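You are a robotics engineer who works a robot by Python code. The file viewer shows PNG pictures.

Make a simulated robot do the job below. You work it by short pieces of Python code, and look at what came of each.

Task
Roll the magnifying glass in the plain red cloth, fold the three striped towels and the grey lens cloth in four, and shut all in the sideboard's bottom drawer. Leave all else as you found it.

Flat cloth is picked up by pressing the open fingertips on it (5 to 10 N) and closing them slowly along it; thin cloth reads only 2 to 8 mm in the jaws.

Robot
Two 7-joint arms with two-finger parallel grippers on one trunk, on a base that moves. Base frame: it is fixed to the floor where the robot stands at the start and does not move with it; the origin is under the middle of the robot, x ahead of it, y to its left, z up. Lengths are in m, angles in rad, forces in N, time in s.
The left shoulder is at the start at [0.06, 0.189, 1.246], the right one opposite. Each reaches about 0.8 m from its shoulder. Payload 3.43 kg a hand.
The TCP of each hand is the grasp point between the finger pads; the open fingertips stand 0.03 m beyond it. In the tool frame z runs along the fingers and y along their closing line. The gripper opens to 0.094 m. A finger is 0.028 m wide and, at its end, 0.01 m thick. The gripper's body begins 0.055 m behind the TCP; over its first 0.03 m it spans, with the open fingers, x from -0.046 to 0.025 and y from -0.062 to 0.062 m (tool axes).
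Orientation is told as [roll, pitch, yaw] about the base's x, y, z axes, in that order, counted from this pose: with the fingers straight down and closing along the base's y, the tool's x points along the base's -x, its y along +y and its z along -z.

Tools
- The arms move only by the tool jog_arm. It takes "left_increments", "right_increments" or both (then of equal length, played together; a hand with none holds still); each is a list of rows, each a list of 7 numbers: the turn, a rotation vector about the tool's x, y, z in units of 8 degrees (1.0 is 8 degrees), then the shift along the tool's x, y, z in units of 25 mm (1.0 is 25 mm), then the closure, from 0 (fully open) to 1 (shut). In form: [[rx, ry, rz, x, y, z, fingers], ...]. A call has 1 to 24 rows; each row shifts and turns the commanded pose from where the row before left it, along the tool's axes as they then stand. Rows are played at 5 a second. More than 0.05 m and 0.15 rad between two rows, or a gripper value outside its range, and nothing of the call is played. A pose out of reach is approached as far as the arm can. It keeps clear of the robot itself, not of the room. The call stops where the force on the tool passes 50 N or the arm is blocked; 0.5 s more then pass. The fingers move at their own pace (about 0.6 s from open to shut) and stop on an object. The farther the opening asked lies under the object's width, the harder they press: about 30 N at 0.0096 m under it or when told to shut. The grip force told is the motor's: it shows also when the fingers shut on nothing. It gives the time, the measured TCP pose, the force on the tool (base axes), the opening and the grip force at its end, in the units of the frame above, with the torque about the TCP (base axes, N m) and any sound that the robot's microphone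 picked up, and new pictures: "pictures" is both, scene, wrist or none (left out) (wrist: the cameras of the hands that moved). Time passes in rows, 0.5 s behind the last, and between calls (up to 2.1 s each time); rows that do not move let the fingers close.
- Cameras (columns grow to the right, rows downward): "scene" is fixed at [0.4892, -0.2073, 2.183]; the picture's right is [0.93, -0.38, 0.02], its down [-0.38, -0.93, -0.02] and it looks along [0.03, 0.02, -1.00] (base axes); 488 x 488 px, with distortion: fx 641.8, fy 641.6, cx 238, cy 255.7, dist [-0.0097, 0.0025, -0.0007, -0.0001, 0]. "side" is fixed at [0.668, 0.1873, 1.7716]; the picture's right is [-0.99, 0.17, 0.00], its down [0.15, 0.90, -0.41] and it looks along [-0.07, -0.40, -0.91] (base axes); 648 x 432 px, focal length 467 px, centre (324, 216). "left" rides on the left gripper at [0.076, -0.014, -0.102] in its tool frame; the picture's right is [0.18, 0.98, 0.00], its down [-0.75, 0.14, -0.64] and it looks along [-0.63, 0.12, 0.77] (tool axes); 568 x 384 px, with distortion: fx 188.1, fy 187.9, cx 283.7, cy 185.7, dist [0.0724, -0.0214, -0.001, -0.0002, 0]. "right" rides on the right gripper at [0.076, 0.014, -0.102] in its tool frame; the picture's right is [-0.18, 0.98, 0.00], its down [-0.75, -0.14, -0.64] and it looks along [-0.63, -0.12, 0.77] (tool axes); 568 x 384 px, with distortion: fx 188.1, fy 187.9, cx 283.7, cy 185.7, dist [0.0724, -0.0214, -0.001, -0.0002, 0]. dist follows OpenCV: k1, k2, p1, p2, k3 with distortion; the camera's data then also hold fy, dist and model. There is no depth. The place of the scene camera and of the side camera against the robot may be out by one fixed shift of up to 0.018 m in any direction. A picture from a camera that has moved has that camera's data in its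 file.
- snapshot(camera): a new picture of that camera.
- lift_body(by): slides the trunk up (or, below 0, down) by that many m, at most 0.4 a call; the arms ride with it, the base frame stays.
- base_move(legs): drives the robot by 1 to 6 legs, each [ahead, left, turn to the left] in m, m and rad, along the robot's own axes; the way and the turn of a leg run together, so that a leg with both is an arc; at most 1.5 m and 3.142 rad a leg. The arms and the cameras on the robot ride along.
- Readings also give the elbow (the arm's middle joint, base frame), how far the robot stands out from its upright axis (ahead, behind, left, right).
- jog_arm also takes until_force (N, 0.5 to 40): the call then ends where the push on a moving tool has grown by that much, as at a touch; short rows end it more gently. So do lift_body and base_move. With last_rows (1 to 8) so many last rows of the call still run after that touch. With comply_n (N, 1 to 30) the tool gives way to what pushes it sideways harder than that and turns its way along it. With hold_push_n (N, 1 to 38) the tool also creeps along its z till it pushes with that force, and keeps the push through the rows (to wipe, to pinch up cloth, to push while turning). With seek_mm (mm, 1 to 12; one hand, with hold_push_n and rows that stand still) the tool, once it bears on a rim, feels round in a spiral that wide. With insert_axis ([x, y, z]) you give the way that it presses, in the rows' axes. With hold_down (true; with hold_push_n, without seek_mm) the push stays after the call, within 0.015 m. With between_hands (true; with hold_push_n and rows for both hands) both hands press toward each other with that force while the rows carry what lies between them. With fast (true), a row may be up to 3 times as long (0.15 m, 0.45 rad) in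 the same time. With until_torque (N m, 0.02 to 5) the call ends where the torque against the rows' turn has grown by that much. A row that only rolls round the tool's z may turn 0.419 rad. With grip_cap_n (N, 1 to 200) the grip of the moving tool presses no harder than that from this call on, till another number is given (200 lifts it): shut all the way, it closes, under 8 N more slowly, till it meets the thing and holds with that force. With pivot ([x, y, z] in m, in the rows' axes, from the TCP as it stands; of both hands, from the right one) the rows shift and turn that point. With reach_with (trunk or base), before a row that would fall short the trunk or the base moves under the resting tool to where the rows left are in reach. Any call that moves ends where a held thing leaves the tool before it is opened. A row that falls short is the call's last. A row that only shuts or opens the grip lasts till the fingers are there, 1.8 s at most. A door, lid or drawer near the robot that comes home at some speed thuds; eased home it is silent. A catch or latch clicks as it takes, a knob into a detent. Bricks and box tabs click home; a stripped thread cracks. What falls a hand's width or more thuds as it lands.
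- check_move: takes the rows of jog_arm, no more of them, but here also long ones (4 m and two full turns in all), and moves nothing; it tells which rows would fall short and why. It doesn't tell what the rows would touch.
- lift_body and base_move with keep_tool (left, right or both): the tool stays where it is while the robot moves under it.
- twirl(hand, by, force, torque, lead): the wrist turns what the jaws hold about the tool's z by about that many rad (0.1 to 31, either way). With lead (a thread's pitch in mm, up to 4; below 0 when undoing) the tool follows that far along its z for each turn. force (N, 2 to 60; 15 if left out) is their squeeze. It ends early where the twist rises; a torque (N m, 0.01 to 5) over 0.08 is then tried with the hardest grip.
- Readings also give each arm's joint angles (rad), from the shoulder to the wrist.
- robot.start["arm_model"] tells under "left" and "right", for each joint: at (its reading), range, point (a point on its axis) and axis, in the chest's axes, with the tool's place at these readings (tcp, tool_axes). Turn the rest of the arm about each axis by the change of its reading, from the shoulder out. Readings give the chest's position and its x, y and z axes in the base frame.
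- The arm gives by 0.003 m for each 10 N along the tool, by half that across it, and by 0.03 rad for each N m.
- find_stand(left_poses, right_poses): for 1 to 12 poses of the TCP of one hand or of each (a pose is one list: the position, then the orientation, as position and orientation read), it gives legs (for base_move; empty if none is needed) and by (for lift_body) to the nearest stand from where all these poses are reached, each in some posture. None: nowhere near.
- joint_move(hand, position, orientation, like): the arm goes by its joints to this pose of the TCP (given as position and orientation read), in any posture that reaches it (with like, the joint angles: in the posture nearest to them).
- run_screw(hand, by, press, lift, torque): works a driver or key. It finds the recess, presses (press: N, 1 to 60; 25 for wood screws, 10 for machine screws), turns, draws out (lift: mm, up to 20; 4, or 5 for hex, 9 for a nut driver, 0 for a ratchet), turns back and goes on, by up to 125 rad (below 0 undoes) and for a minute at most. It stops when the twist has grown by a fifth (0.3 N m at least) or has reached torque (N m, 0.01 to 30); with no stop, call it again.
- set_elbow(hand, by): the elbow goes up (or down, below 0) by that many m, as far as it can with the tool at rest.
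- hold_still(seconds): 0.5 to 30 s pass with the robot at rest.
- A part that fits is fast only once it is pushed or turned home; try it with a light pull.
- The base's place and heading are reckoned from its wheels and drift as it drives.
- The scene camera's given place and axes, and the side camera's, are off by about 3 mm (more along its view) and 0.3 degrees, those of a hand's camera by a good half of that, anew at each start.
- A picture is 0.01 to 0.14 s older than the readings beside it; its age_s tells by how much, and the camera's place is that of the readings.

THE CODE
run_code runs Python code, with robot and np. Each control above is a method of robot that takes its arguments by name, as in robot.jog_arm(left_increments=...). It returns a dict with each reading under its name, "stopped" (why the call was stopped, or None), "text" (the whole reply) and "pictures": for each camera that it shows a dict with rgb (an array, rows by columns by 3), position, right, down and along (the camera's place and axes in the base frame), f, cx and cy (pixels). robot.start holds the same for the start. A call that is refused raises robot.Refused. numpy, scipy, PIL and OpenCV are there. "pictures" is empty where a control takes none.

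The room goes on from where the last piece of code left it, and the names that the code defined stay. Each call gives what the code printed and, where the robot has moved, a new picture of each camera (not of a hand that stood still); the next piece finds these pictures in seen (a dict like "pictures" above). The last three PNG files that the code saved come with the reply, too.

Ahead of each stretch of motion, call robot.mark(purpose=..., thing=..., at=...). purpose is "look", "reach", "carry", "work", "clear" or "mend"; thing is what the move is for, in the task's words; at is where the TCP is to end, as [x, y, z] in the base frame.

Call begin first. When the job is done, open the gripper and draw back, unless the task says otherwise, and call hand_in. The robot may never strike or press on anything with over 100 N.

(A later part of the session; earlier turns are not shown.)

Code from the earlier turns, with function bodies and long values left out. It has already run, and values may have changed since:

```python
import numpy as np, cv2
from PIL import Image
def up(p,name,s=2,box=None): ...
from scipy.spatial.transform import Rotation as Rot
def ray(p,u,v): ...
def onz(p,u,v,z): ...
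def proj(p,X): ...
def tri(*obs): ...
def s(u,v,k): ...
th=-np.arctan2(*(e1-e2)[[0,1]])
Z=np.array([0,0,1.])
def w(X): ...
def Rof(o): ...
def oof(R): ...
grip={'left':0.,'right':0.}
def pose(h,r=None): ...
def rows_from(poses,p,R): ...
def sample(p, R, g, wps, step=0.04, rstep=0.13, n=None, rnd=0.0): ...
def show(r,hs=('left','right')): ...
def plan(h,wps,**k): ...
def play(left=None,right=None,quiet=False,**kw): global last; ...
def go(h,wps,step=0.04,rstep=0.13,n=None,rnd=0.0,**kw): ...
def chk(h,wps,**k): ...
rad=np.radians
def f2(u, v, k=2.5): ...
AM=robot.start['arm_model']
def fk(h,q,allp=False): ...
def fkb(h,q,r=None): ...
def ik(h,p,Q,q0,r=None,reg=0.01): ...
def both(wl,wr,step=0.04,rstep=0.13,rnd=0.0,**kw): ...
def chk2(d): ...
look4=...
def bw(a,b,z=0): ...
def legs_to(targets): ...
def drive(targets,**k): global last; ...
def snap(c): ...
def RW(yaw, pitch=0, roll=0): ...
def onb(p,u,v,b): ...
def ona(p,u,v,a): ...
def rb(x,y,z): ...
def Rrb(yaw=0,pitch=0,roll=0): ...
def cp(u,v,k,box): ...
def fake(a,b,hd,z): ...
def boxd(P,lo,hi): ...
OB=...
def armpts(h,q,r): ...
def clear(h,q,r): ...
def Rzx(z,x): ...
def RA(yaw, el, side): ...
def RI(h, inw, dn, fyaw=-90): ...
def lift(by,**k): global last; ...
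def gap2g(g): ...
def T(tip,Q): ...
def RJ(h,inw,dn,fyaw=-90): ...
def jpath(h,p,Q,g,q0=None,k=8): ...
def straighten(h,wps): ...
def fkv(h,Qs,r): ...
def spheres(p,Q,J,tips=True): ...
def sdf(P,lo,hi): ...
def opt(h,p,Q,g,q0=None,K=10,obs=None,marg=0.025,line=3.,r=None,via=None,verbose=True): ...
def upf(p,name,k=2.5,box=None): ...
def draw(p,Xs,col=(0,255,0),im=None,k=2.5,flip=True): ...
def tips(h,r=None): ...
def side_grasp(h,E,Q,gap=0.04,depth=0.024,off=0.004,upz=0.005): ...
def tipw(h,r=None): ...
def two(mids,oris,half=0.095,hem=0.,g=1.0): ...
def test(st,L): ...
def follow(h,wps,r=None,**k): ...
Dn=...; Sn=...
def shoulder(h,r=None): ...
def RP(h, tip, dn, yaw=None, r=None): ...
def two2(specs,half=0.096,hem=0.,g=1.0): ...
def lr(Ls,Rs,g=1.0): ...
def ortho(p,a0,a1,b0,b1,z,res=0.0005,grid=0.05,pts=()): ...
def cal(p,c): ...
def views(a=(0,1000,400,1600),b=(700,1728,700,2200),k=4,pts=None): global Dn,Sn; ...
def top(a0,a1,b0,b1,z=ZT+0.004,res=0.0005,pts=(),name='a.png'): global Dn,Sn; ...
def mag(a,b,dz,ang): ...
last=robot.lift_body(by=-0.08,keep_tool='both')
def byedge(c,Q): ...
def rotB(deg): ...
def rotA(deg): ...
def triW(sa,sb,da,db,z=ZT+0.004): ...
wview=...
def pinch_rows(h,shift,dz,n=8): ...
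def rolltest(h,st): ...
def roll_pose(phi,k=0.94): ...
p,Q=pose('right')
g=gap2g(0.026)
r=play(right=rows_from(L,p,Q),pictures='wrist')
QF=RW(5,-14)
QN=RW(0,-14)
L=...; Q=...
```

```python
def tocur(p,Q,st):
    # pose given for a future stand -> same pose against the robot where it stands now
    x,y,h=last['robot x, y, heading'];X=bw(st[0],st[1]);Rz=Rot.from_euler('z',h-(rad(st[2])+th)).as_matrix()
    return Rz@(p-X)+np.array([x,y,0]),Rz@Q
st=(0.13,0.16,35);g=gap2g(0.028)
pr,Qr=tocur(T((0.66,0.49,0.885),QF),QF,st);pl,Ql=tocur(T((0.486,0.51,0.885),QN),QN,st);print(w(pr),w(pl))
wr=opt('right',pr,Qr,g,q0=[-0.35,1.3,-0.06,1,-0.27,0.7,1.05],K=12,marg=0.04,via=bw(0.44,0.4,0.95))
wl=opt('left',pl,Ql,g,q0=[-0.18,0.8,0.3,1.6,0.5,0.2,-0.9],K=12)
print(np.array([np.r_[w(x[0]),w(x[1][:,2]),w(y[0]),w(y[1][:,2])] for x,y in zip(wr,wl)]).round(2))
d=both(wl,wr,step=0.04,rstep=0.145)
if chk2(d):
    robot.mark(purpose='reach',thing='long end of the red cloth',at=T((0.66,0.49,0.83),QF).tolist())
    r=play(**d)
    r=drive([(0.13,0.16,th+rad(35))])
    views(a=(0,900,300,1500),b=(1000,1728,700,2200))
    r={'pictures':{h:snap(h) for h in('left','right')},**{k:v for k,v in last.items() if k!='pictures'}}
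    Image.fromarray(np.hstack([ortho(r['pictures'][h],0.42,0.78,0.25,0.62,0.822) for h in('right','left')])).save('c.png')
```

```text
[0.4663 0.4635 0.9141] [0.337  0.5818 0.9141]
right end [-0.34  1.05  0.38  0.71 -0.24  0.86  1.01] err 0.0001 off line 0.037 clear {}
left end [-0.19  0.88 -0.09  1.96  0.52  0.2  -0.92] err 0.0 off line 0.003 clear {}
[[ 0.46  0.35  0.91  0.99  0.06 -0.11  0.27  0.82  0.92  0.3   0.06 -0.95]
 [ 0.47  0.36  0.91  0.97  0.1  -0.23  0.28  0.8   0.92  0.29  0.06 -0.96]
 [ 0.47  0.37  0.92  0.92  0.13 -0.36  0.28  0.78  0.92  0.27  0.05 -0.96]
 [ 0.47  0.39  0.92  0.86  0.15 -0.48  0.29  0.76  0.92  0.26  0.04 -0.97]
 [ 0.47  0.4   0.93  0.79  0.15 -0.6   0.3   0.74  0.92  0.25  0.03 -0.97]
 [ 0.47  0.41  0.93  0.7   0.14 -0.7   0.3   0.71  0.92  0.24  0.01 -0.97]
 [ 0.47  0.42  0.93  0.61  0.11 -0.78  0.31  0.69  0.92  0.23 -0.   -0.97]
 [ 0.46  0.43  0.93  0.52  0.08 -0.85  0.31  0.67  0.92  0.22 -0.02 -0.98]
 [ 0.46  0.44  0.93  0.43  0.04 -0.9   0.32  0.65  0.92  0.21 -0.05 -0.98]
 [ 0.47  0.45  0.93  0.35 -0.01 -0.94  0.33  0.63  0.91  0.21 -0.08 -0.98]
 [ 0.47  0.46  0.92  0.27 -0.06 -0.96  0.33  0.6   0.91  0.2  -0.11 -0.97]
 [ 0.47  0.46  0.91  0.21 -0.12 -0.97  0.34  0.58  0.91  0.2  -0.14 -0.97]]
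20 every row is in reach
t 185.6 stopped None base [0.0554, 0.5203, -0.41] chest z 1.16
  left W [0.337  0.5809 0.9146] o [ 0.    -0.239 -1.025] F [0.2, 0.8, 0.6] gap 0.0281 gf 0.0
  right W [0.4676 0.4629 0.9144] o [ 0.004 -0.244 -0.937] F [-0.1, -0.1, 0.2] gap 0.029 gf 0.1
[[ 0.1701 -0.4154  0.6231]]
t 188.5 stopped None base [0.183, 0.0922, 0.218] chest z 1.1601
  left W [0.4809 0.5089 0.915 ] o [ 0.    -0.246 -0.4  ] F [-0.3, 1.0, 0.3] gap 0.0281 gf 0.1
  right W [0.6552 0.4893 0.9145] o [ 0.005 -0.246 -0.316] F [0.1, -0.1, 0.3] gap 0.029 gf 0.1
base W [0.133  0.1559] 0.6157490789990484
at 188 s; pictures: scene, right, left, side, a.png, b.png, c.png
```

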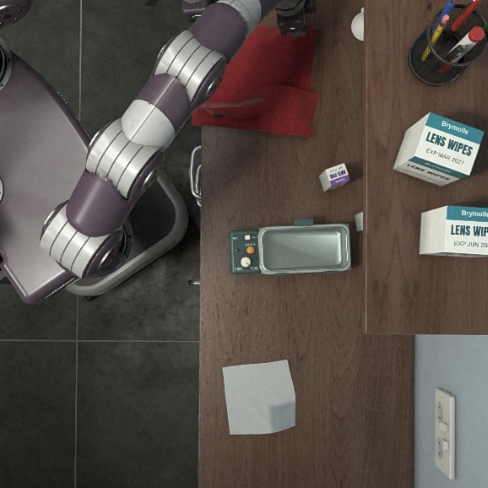

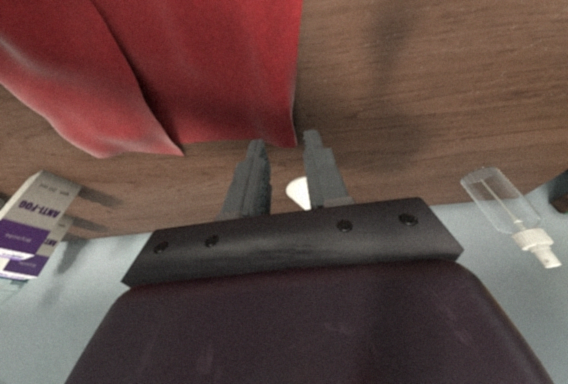

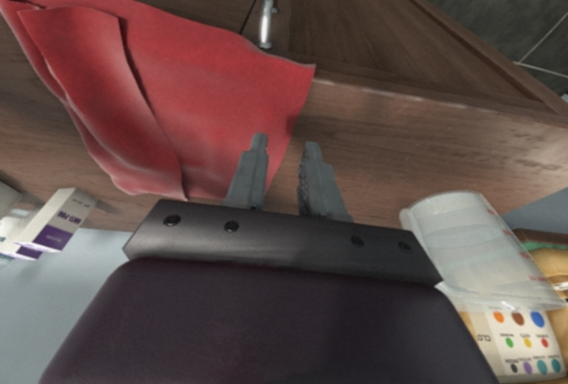

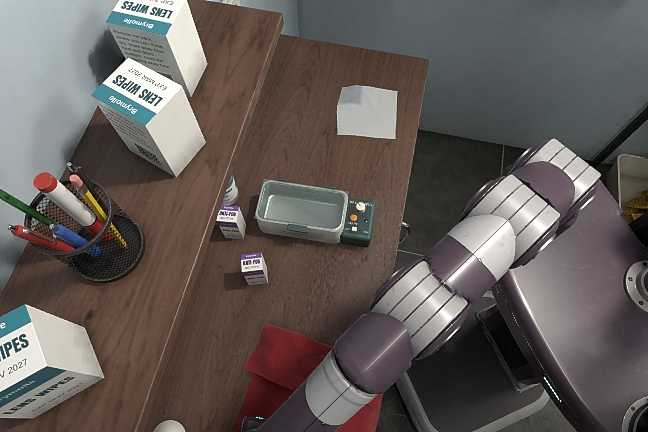

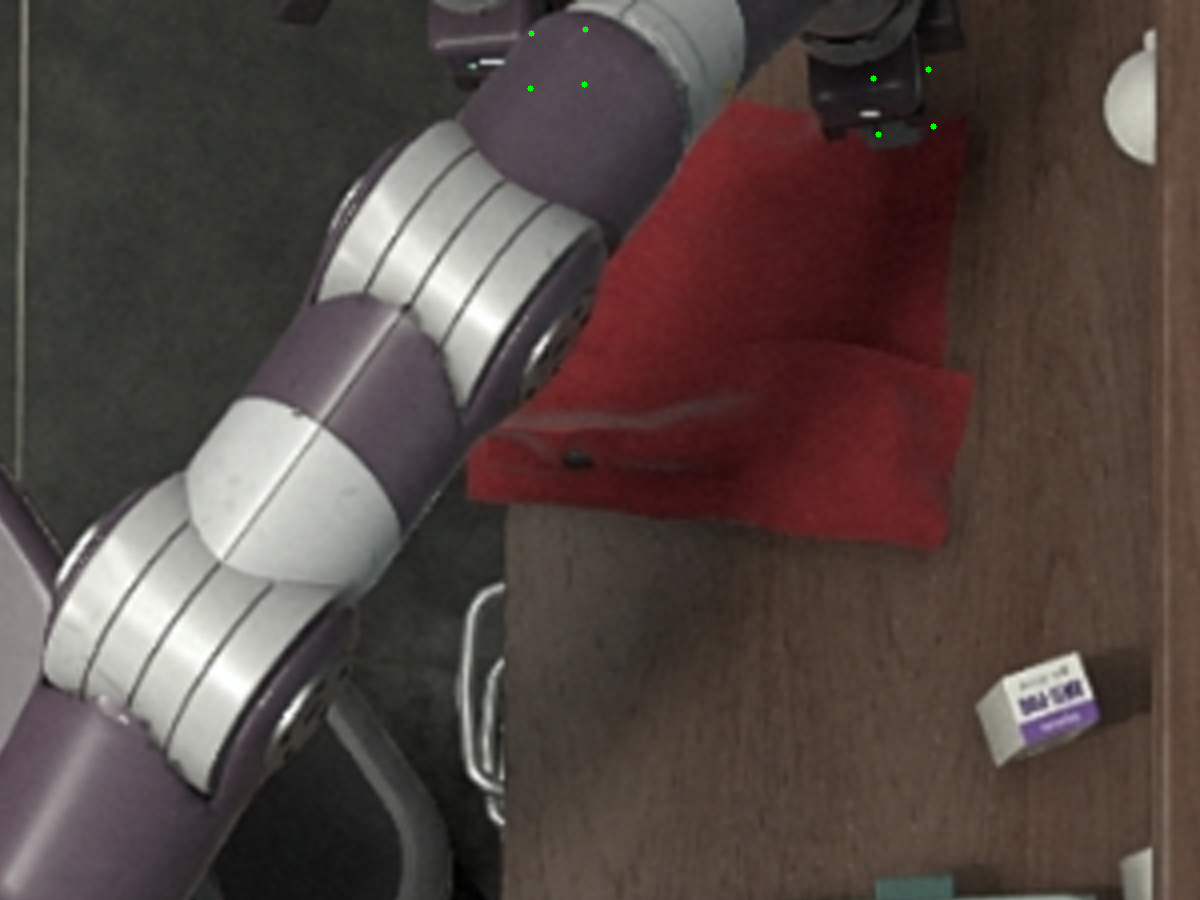

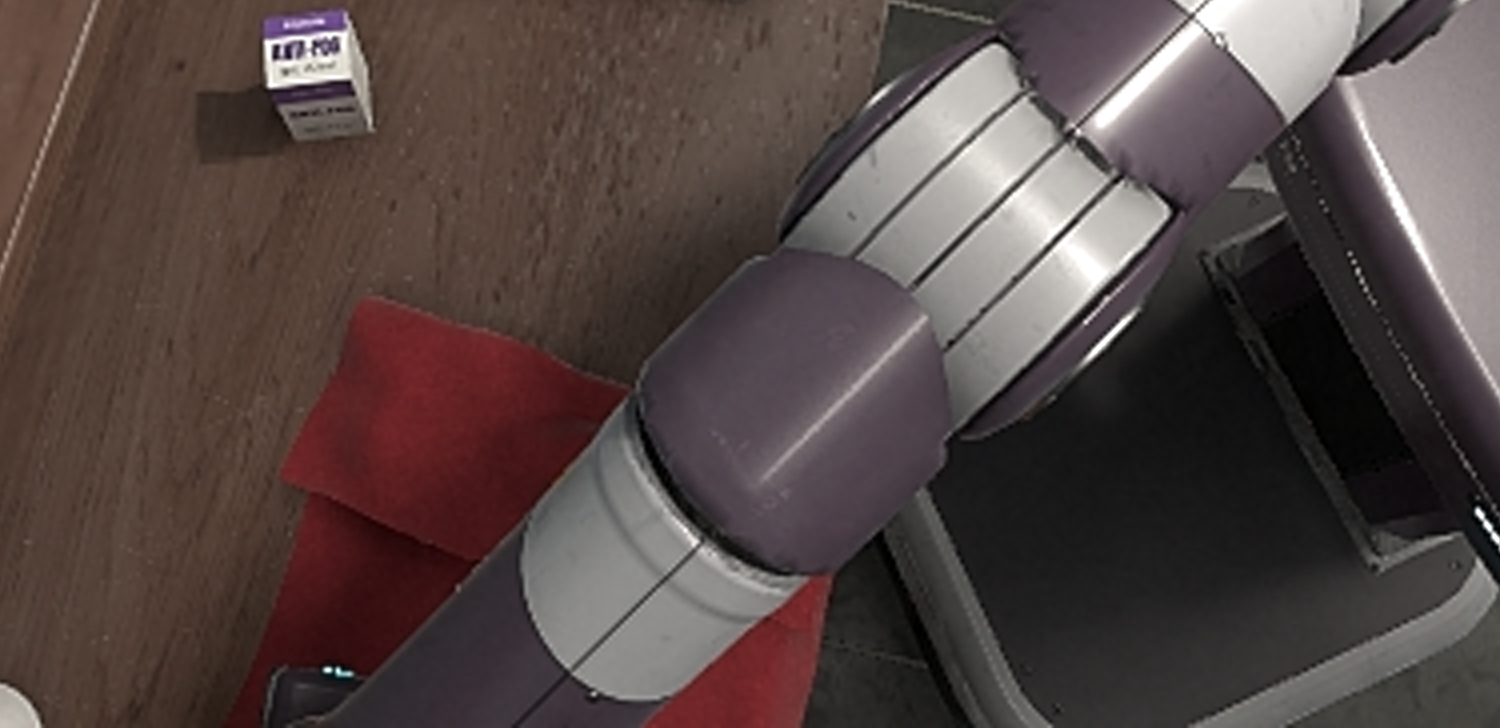

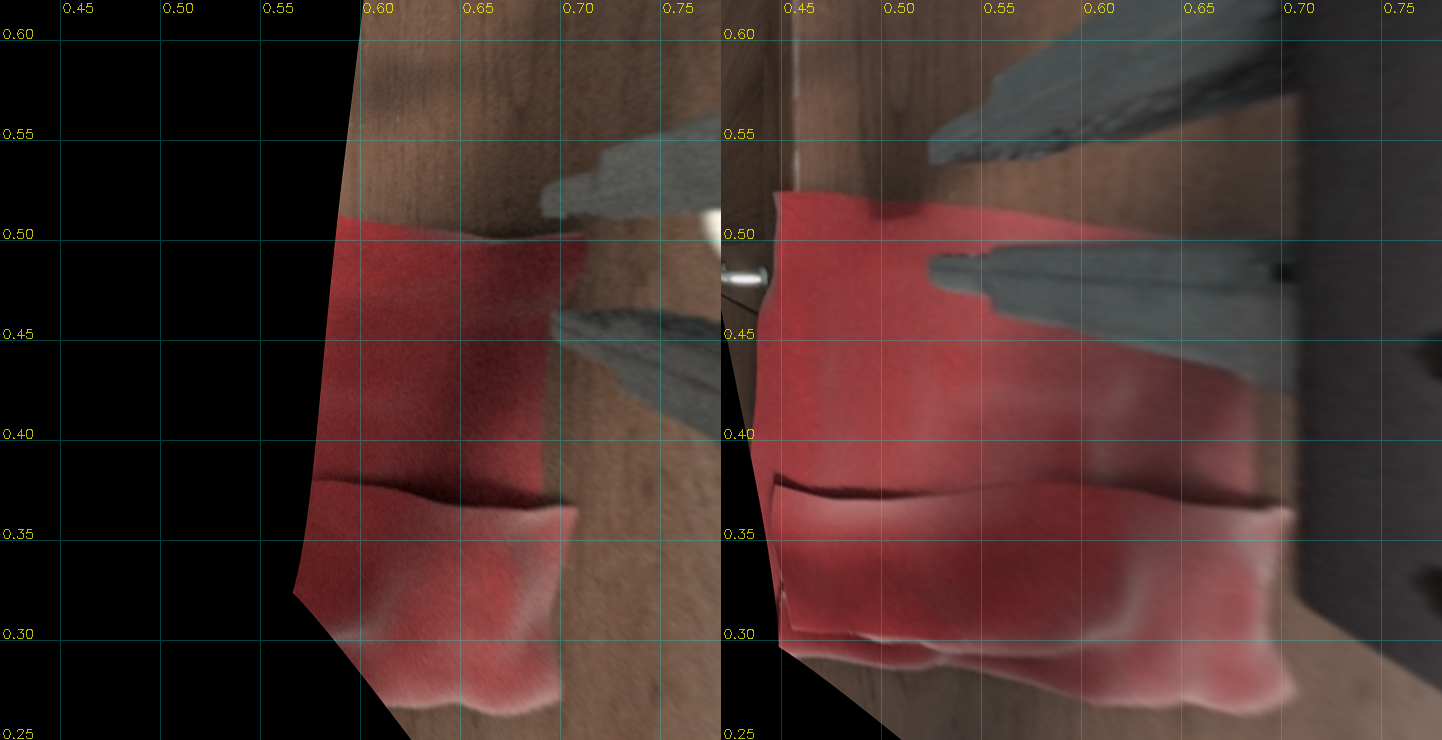

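```python
import inspect
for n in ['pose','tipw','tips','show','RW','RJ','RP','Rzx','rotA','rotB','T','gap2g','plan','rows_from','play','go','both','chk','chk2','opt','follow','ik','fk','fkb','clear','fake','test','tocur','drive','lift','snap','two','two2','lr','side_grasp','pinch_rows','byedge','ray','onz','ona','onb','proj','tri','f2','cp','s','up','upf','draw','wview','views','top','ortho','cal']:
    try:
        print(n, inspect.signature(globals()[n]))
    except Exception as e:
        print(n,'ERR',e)
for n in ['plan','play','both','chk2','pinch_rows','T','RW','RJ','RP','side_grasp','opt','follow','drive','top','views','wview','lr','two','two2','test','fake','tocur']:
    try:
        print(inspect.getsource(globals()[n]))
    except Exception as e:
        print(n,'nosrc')
views()
```

```text
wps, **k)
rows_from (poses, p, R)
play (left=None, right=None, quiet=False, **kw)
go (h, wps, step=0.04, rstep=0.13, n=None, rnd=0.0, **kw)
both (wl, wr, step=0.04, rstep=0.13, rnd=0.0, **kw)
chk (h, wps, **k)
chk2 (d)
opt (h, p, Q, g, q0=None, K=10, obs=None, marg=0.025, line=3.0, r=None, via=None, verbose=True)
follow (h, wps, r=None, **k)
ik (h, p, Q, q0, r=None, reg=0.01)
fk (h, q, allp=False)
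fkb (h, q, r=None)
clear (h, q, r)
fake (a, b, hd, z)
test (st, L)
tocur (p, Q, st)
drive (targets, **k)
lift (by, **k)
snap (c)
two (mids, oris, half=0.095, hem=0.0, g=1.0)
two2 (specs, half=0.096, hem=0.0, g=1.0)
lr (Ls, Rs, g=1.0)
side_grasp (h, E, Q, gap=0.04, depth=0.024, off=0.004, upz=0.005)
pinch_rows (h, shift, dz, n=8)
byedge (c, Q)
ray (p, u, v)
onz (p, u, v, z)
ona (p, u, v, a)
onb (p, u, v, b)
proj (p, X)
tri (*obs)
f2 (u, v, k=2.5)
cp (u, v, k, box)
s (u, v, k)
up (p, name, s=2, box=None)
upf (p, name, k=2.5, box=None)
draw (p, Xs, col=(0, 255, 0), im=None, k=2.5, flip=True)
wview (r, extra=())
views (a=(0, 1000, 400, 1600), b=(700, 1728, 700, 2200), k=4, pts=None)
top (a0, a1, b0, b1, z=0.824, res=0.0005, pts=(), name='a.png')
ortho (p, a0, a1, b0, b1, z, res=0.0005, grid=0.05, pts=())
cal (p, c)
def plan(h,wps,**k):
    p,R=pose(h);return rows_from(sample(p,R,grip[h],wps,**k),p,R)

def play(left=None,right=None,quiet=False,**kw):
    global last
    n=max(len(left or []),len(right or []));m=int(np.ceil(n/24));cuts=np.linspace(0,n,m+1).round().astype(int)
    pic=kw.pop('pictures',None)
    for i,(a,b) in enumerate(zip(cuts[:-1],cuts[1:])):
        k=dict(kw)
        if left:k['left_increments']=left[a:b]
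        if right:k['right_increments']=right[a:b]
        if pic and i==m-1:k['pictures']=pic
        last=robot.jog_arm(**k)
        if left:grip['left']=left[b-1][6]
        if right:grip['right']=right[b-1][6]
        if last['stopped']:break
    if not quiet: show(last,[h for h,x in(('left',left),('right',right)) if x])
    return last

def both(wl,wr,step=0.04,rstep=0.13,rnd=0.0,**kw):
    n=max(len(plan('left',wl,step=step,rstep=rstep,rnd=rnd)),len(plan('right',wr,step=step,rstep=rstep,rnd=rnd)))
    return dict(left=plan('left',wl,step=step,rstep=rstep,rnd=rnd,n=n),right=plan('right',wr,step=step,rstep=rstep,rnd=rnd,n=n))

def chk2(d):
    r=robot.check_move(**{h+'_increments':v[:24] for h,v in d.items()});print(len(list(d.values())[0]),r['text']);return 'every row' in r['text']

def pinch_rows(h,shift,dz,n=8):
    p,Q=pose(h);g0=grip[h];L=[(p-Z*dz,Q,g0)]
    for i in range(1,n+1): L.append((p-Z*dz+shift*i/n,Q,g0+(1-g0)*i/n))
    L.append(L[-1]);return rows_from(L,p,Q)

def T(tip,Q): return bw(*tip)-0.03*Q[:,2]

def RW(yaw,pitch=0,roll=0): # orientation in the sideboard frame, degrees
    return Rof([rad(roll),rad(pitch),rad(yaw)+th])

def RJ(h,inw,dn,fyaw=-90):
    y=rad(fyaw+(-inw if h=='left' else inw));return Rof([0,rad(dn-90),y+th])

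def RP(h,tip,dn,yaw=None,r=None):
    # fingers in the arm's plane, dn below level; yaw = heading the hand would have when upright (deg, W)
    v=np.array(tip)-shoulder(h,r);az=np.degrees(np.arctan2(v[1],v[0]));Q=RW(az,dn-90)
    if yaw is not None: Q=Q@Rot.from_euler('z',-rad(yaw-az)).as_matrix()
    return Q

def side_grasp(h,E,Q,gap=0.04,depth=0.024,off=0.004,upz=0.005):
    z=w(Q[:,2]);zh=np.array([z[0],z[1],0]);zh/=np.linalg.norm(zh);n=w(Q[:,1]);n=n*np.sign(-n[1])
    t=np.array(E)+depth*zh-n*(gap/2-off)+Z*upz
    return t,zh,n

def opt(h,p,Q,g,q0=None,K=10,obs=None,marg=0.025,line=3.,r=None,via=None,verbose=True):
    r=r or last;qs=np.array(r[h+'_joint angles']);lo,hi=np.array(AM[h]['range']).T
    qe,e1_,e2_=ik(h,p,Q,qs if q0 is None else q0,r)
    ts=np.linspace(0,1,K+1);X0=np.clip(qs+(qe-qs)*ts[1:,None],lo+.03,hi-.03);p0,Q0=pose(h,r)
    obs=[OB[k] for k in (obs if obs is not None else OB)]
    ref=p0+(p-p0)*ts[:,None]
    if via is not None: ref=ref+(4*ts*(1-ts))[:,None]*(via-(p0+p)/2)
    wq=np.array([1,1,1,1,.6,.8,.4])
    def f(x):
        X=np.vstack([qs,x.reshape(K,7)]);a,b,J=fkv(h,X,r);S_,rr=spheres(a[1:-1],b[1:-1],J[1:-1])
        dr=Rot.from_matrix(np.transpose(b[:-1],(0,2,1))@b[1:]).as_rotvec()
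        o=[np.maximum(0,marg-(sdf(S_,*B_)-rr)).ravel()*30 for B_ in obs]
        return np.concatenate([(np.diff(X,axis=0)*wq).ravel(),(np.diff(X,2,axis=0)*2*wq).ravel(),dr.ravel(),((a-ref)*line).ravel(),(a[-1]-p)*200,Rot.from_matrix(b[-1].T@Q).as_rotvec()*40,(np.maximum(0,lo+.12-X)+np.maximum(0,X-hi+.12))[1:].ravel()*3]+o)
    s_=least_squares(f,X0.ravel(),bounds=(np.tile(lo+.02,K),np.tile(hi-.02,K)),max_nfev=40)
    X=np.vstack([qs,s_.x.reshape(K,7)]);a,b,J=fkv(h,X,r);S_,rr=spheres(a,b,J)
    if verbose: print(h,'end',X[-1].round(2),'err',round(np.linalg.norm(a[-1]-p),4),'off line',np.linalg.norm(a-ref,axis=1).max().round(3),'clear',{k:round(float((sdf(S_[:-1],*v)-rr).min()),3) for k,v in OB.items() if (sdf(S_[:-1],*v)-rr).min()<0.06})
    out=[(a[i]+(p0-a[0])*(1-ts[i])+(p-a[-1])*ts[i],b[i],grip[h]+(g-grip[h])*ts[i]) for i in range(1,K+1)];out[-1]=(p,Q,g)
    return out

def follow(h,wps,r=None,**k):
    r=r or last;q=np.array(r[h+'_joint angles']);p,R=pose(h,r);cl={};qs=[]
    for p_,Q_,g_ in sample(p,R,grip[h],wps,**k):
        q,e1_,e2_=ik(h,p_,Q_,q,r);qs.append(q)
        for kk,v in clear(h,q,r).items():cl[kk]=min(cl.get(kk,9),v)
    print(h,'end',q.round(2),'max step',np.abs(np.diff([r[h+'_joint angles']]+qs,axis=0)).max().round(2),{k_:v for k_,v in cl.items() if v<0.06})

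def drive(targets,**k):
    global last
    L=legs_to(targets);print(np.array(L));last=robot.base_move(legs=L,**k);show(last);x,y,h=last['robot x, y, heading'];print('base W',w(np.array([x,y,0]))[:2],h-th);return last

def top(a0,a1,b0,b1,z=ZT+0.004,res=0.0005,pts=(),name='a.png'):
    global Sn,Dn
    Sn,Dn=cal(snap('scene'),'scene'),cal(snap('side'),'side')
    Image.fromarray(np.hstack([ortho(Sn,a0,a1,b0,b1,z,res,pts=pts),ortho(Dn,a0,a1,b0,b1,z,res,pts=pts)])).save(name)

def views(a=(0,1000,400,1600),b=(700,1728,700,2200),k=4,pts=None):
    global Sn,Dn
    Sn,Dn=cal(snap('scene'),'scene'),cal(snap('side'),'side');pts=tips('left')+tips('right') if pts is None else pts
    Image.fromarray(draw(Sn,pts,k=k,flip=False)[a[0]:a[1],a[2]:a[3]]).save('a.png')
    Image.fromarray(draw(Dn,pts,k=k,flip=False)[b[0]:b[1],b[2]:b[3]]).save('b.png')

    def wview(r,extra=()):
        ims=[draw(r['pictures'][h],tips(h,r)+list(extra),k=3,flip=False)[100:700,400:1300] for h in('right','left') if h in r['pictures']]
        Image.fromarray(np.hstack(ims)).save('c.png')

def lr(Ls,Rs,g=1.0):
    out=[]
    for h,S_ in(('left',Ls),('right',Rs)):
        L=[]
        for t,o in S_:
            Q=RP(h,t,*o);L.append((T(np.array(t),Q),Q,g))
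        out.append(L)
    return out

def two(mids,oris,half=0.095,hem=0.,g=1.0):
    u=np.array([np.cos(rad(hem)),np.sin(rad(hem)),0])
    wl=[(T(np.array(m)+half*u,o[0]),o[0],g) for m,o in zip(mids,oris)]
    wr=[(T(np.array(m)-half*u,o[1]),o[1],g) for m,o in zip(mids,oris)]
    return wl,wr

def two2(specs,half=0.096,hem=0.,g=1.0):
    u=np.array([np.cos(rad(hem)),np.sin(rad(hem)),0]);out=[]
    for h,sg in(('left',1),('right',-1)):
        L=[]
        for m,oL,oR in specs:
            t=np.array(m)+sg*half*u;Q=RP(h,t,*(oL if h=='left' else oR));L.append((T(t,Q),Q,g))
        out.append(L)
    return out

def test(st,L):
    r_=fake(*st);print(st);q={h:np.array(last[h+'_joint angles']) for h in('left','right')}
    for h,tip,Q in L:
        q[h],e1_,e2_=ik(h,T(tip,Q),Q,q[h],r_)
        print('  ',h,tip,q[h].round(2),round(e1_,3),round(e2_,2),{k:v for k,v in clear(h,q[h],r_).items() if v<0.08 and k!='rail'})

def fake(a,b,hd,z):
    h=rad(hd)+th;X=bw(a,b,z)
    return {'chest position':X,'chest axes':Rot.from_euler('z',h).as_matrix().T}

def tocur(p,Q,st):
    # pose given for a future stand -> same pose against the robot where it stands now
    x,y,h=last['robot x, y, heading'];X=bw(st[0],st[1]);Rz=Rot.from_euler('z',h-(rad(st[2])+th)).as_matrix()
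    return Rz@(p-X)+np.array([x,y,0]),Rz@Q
at 188 s; pictures: a.png, b.png
```

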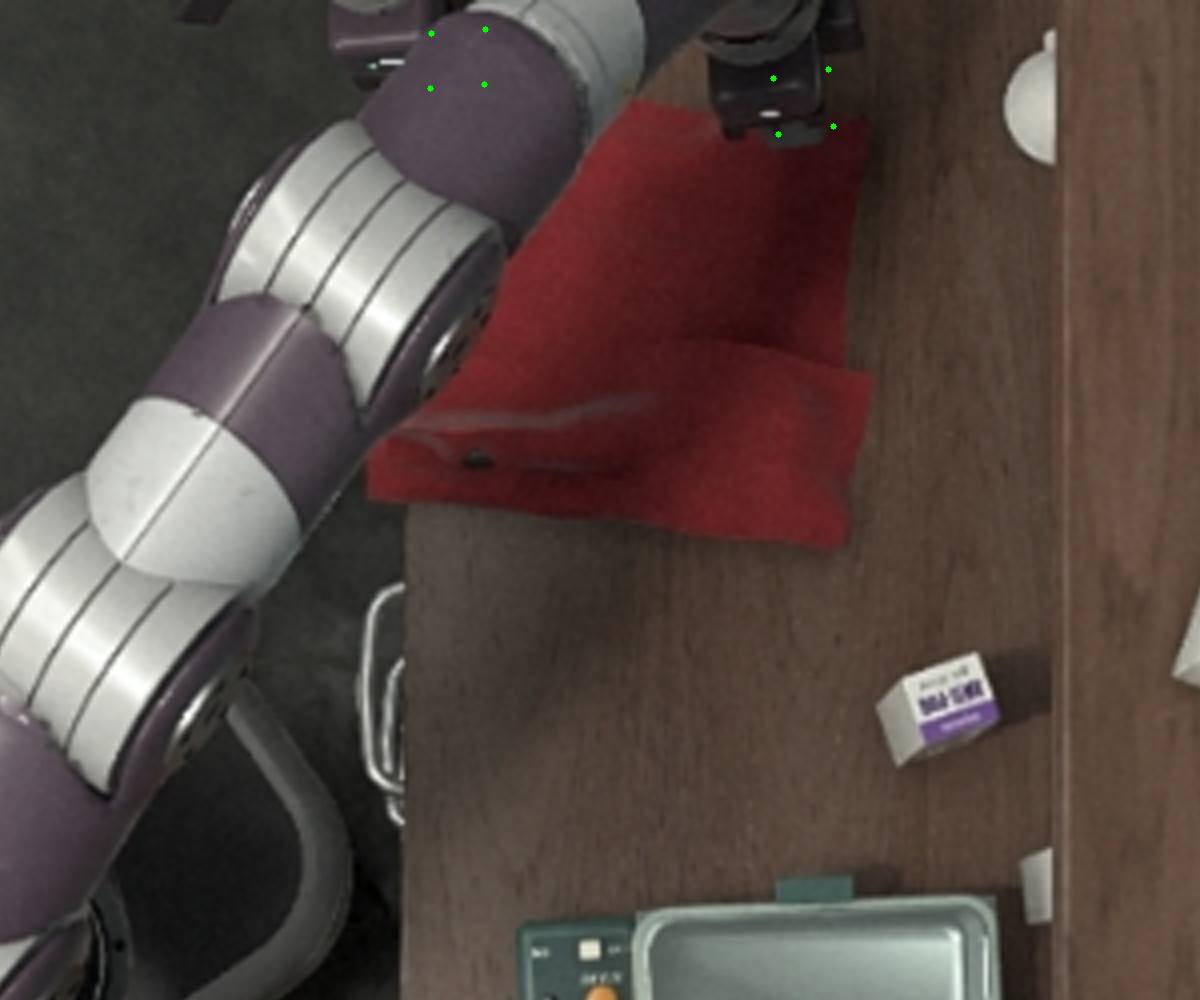

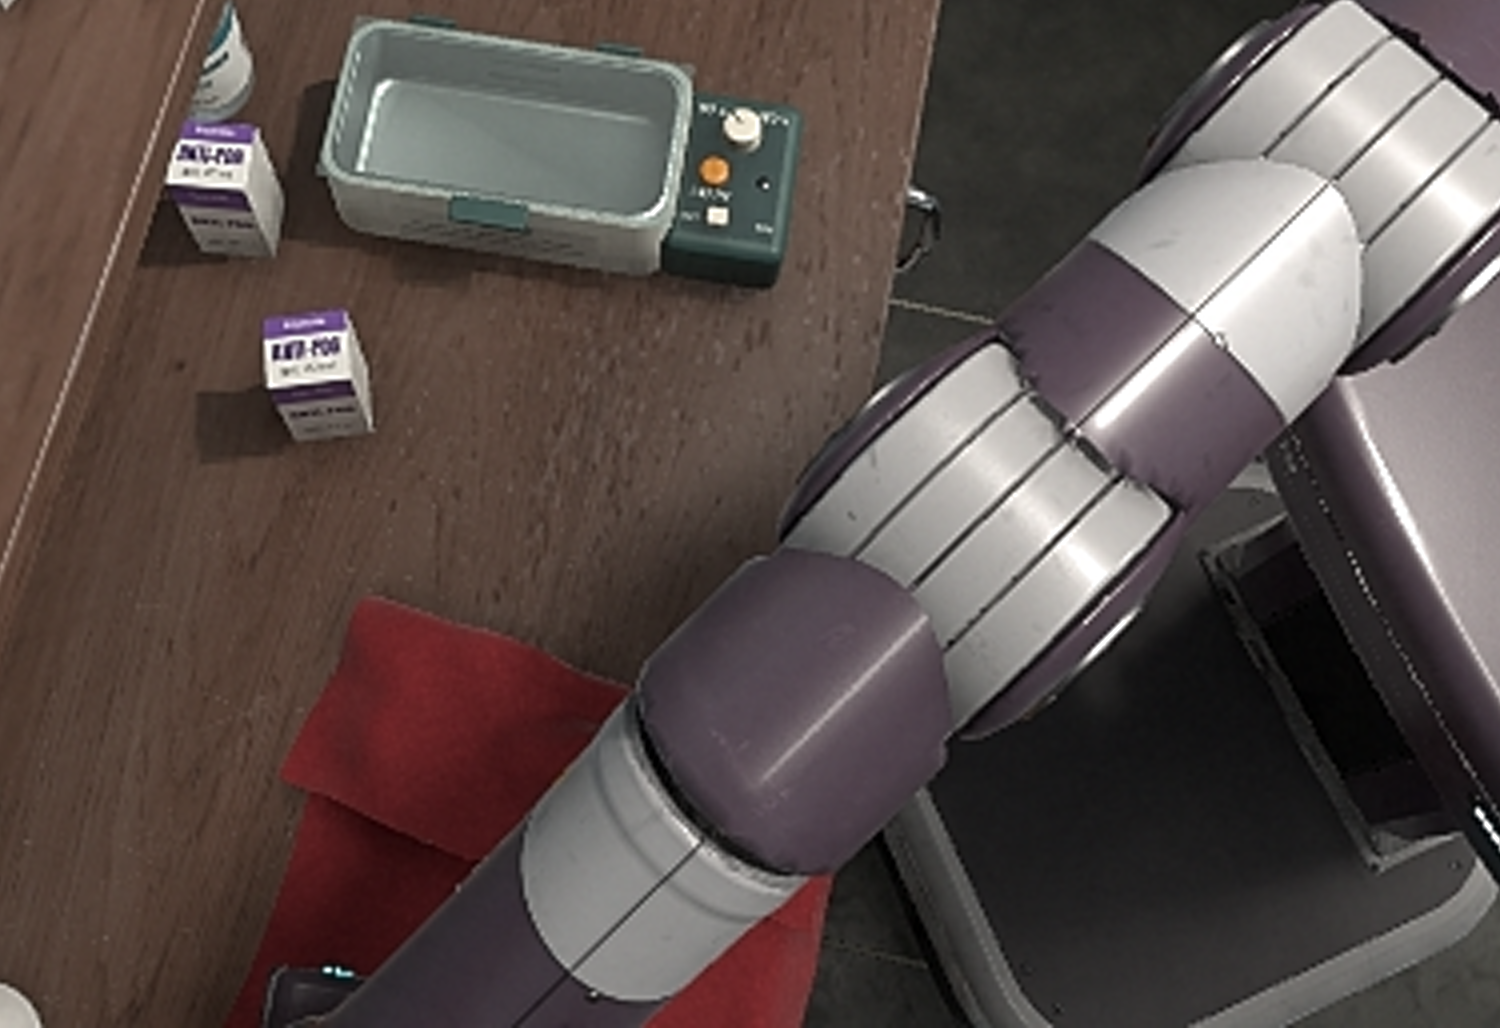

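```python
print(OB)
Pr,Pl=snap('right'),snap('left')
ims=[draw(P,tips(h),k=3,flip=False) for P,h in((Pr,'right'),(Pl,'left'))]
Image.fromarray(ims[0]).save('a.png');Image.fromarray(ims[1]).save('b.png')
show(last,['left','right']);print(grip)
```

```text
{'sb': ([0.461, -0.462, 0], [0.92, 0.93, 0.82]), 'shelf': ([0.716, -0.09, 1.23], [0.92, 0.9, 1.255]), 'wall': ([-3, -2, 0], [3, -0.853, 3]), 'wall2': ([0.913, -2, 0], [3, 3, 3]), 'tab': ([-1.5, -0.86, 0.72], [-0.31, -0.19, 0.76]), 'rail': ([-0.13, -0.86, 0.89], [0.555, -0.72, 1.37]), 'box': ([0.712, 0.165, 0.8], [0.76, 0.213, 0.908]), 'cleaner': ([0.522, -0.005, 0.8], [0.77, 0.105, 0.9])}
t 188.5 stopped None base [0.183, 0.0922, 0.218] chest z 1.1601
  left W [0.4809 0.5089 0.915 ] o [ 0.    -0.246 -0.4  ] F [-0.3, 1.0, 0.3] gap 0.0281 gf 0.1
  right W [0.6552 0.4893 0.9145] o [ 0.005 -0.246 -0.316] F [0.1, -0.1, 0.3] gap 0.029 gf 0.1
{'left': 0.7021276595744681, 'right': 0.7021276595744681}
at 188 s; pictures: a.png, b.png
```

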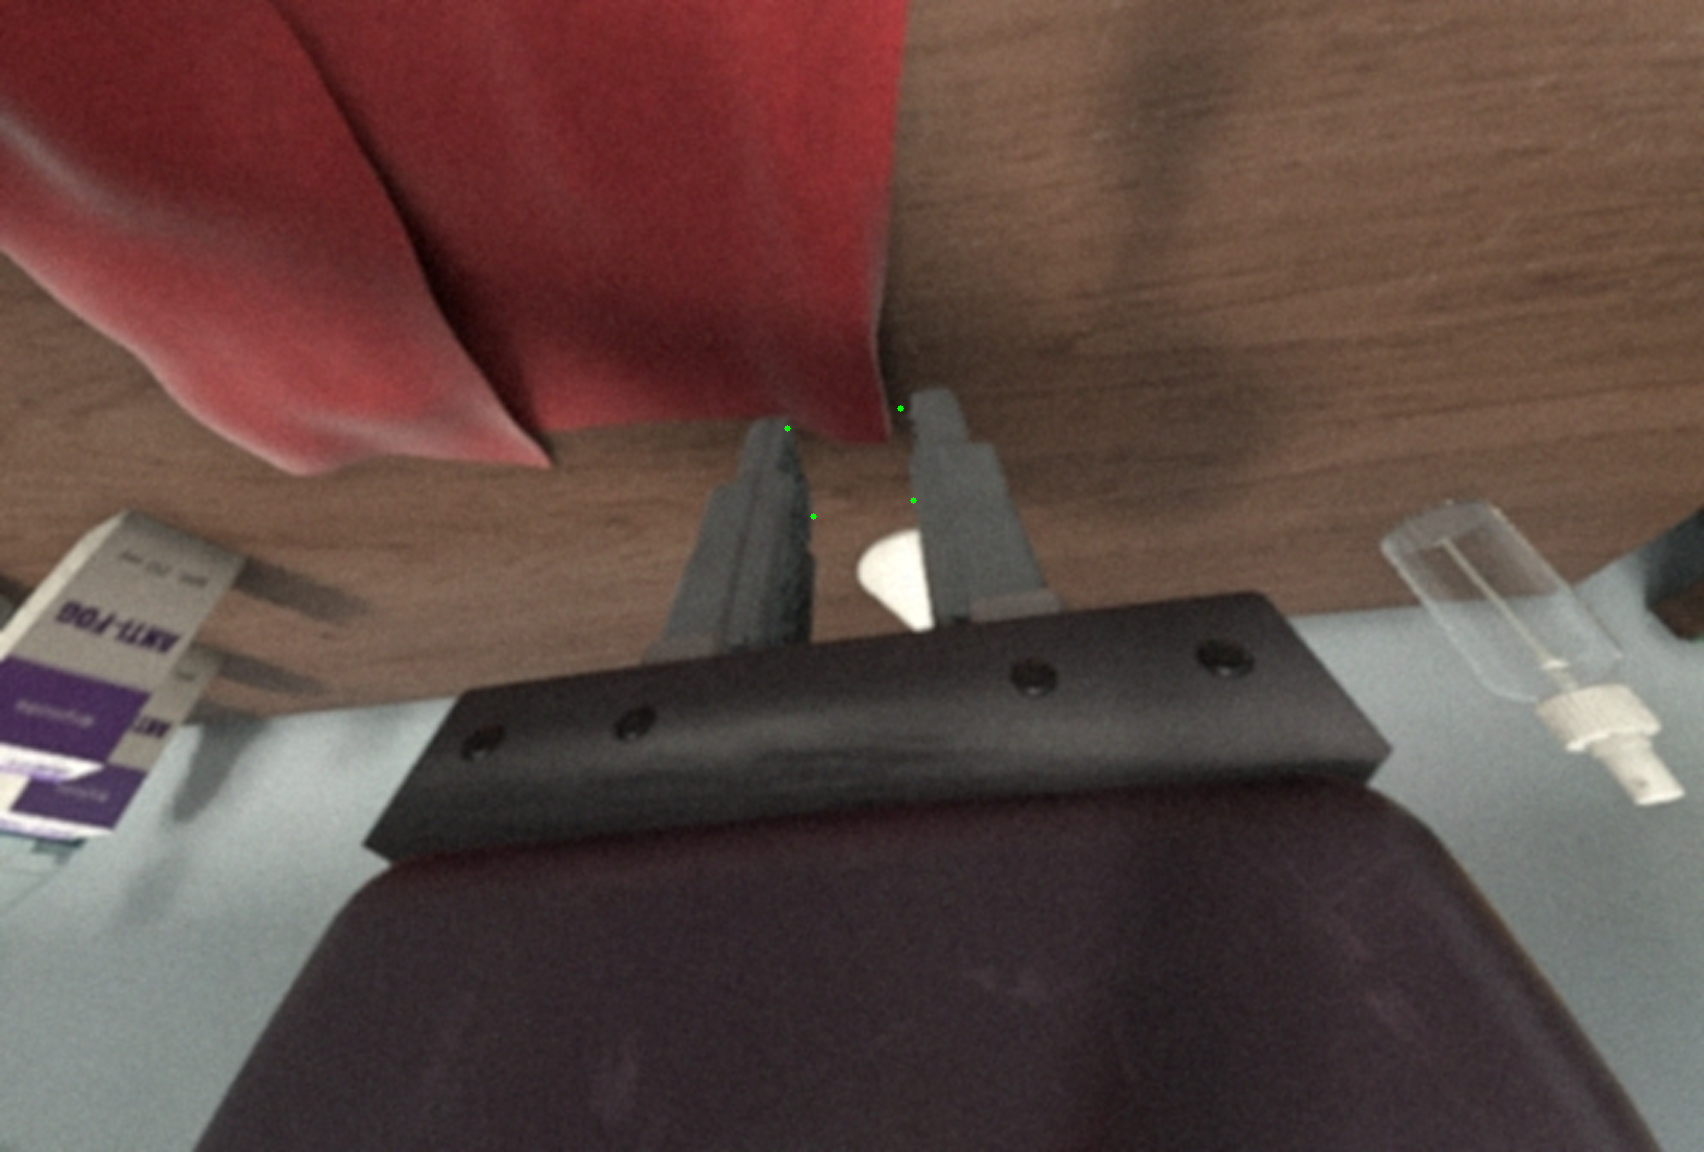

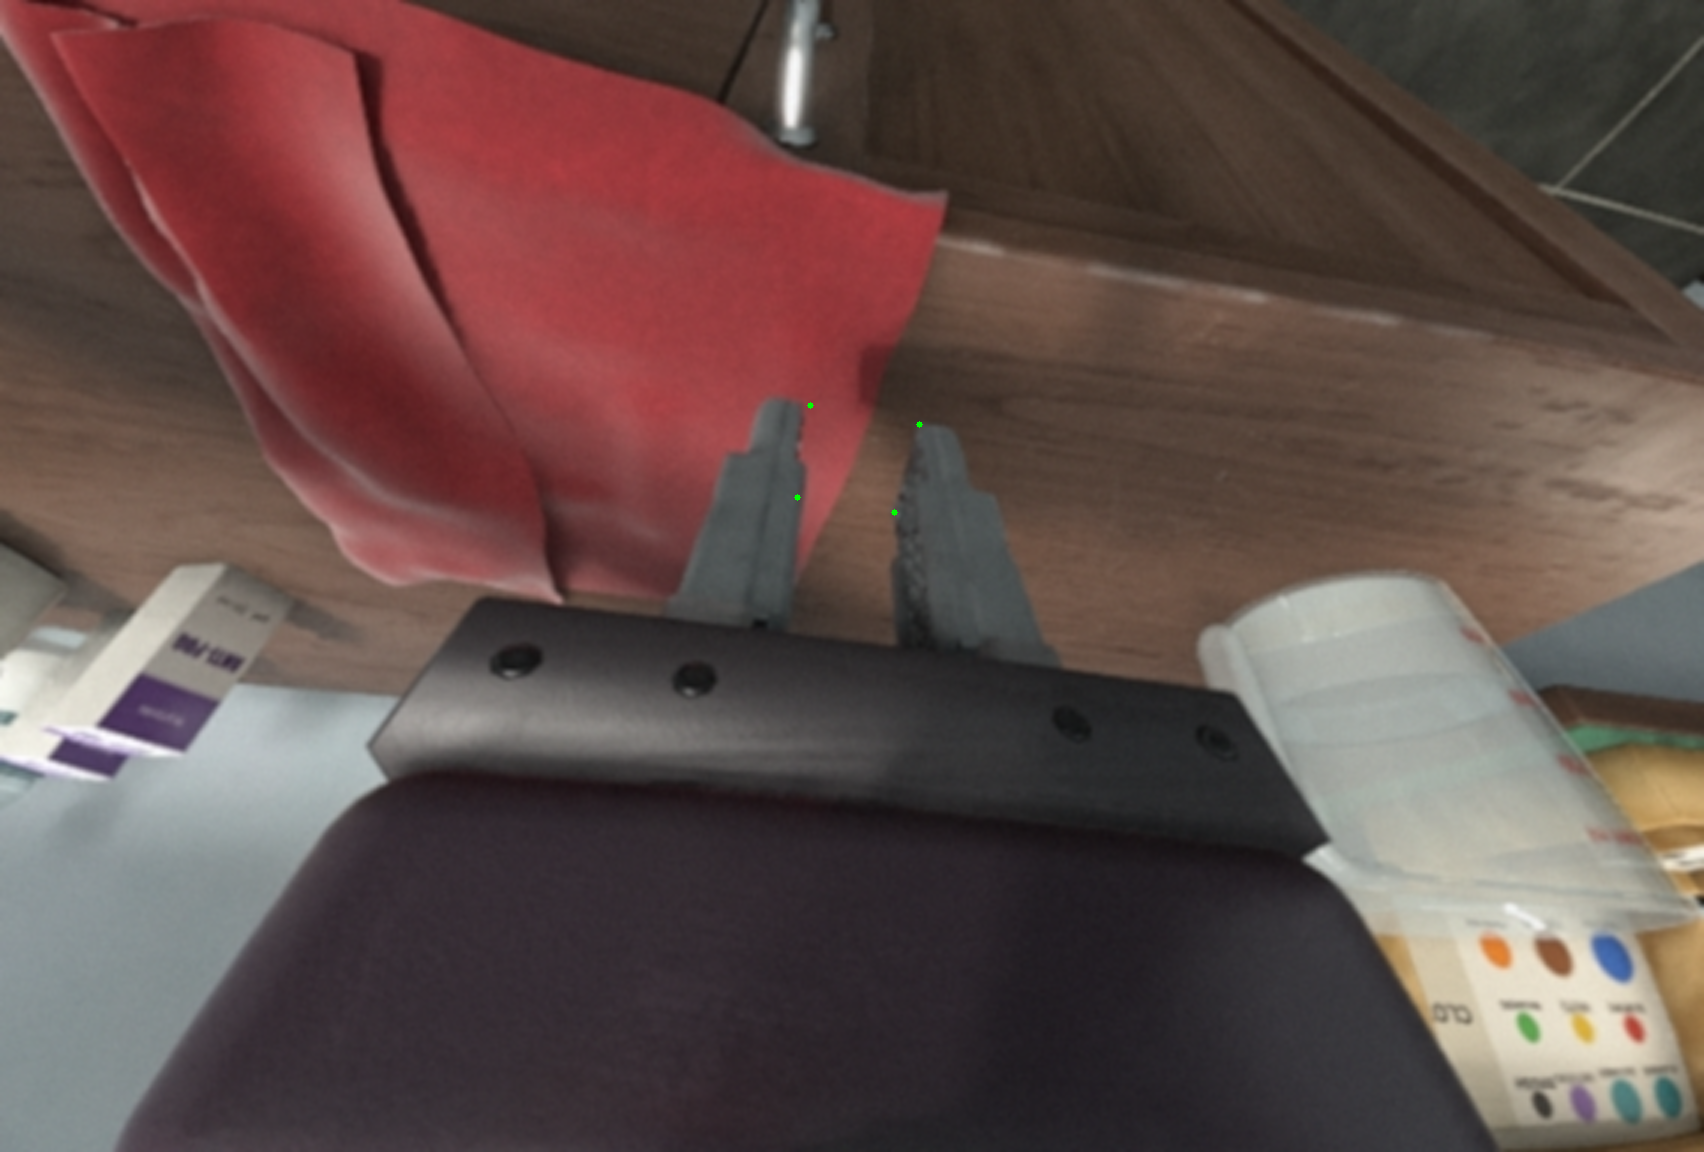

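```python
print(tipw('left'),tipw('right'))
Image.fromarray(np.hstack([ortho(Pr,0.42,0.74,0.24,0.56,0.821,0.0005),ortho(Pl,0.42,0.74,0.24,0.56,0.821,0.0005)])).save('a.png')
for P,pts in((Pr,[(905,10),(893,200),(878,330),(888,438),(548,465)]),(Pl,[(946,193),(936,240),(880,390),(850,470),(803,555),(357,55),(420,270)])):
    for u,v in pts: print((u,v),w(onz(P,*s(u,v,3),0.821)))
```

```text
[0.4882 0.5089 0.8859] [0.6625 0.49   0.8854]
(905, 10) [0.5904 0.5118 0.821 ]
(893, 200) [0.627  0.5078 0.821 ]
(878, 330) [0.6649 0.5014 0.821 ]
(888, 438) [0.7125 0.5026 0.821 ]
(548, 465) [0.7084 0.3647 0.821 ]
(946, 193) [0.4465 0.5238 0.821 ]
(936, 240) [0.4585 0.5248 0.821 ]
(880, 390) [0.5126 0.52   0.821 ]
(850, 470) [0.5558 0.5162 0.821 ]
(803, 555) [0.6228 0.5028 0.821 ]
(357, 55) [0.4474 0.3781 0.821 ]
(420, 270) [0.5009 0.3699 0.821 ]
at 188 s; pictures: a.png
```

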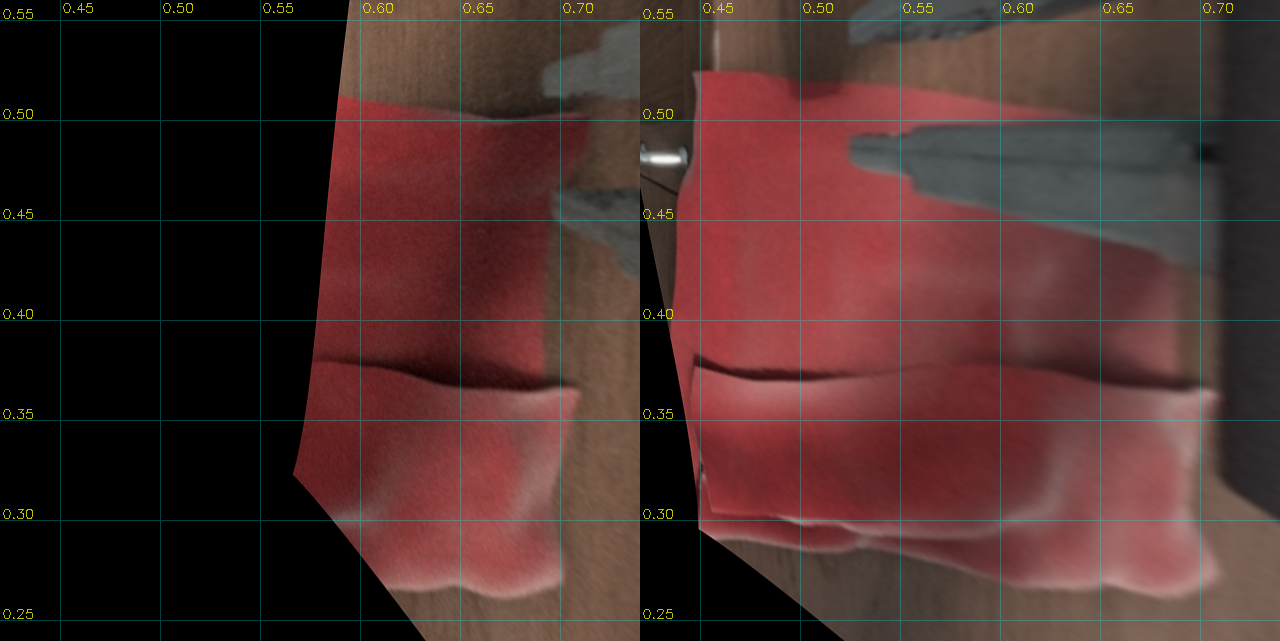

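```python
g=gap2g(0.028)
robot.mark(purpose='reach',thing='long end of the red cloth',at=[float(x) for x in T((0.6625,0.492,0.8205),QF)])
d=both([(T((0.488,0.512,0.835),QN),QN,g),(T((0.488,0.512,0.821),QN),QN,g)],[(T((0.6625,0.4925,0.835),QF),QF,g),(T((0.6625,0.4925,0.821),QF),QF,g)],step=0.012)
if chk2(d):
    r=play(**d,pictures='wrist');print(tipw('left'),tipw('right'));wview(r)
```

```text
6 every row is in reach
t 190.5 stopped None base [0.1829, 0.0922, 0.218] chest z 1.16
  left W [0.4815 0.512  0.8521] o [-0.002 -0.25  -0.4  ] F [-0.3, 0.8, 6.9] gap 0.0281 gf 0.1
  right W [0.6556 0.4916 0.8517] o [ 0.002 -0.245 -0.309] F [0.5, -0.4, 5.4] gap 0.0283 gf 0.1
[0.4889 0.5119 0.823 ] [0.6628 0.4923 0.8226]
at 191 s; pictures: scene, right, left, side, c.png
```

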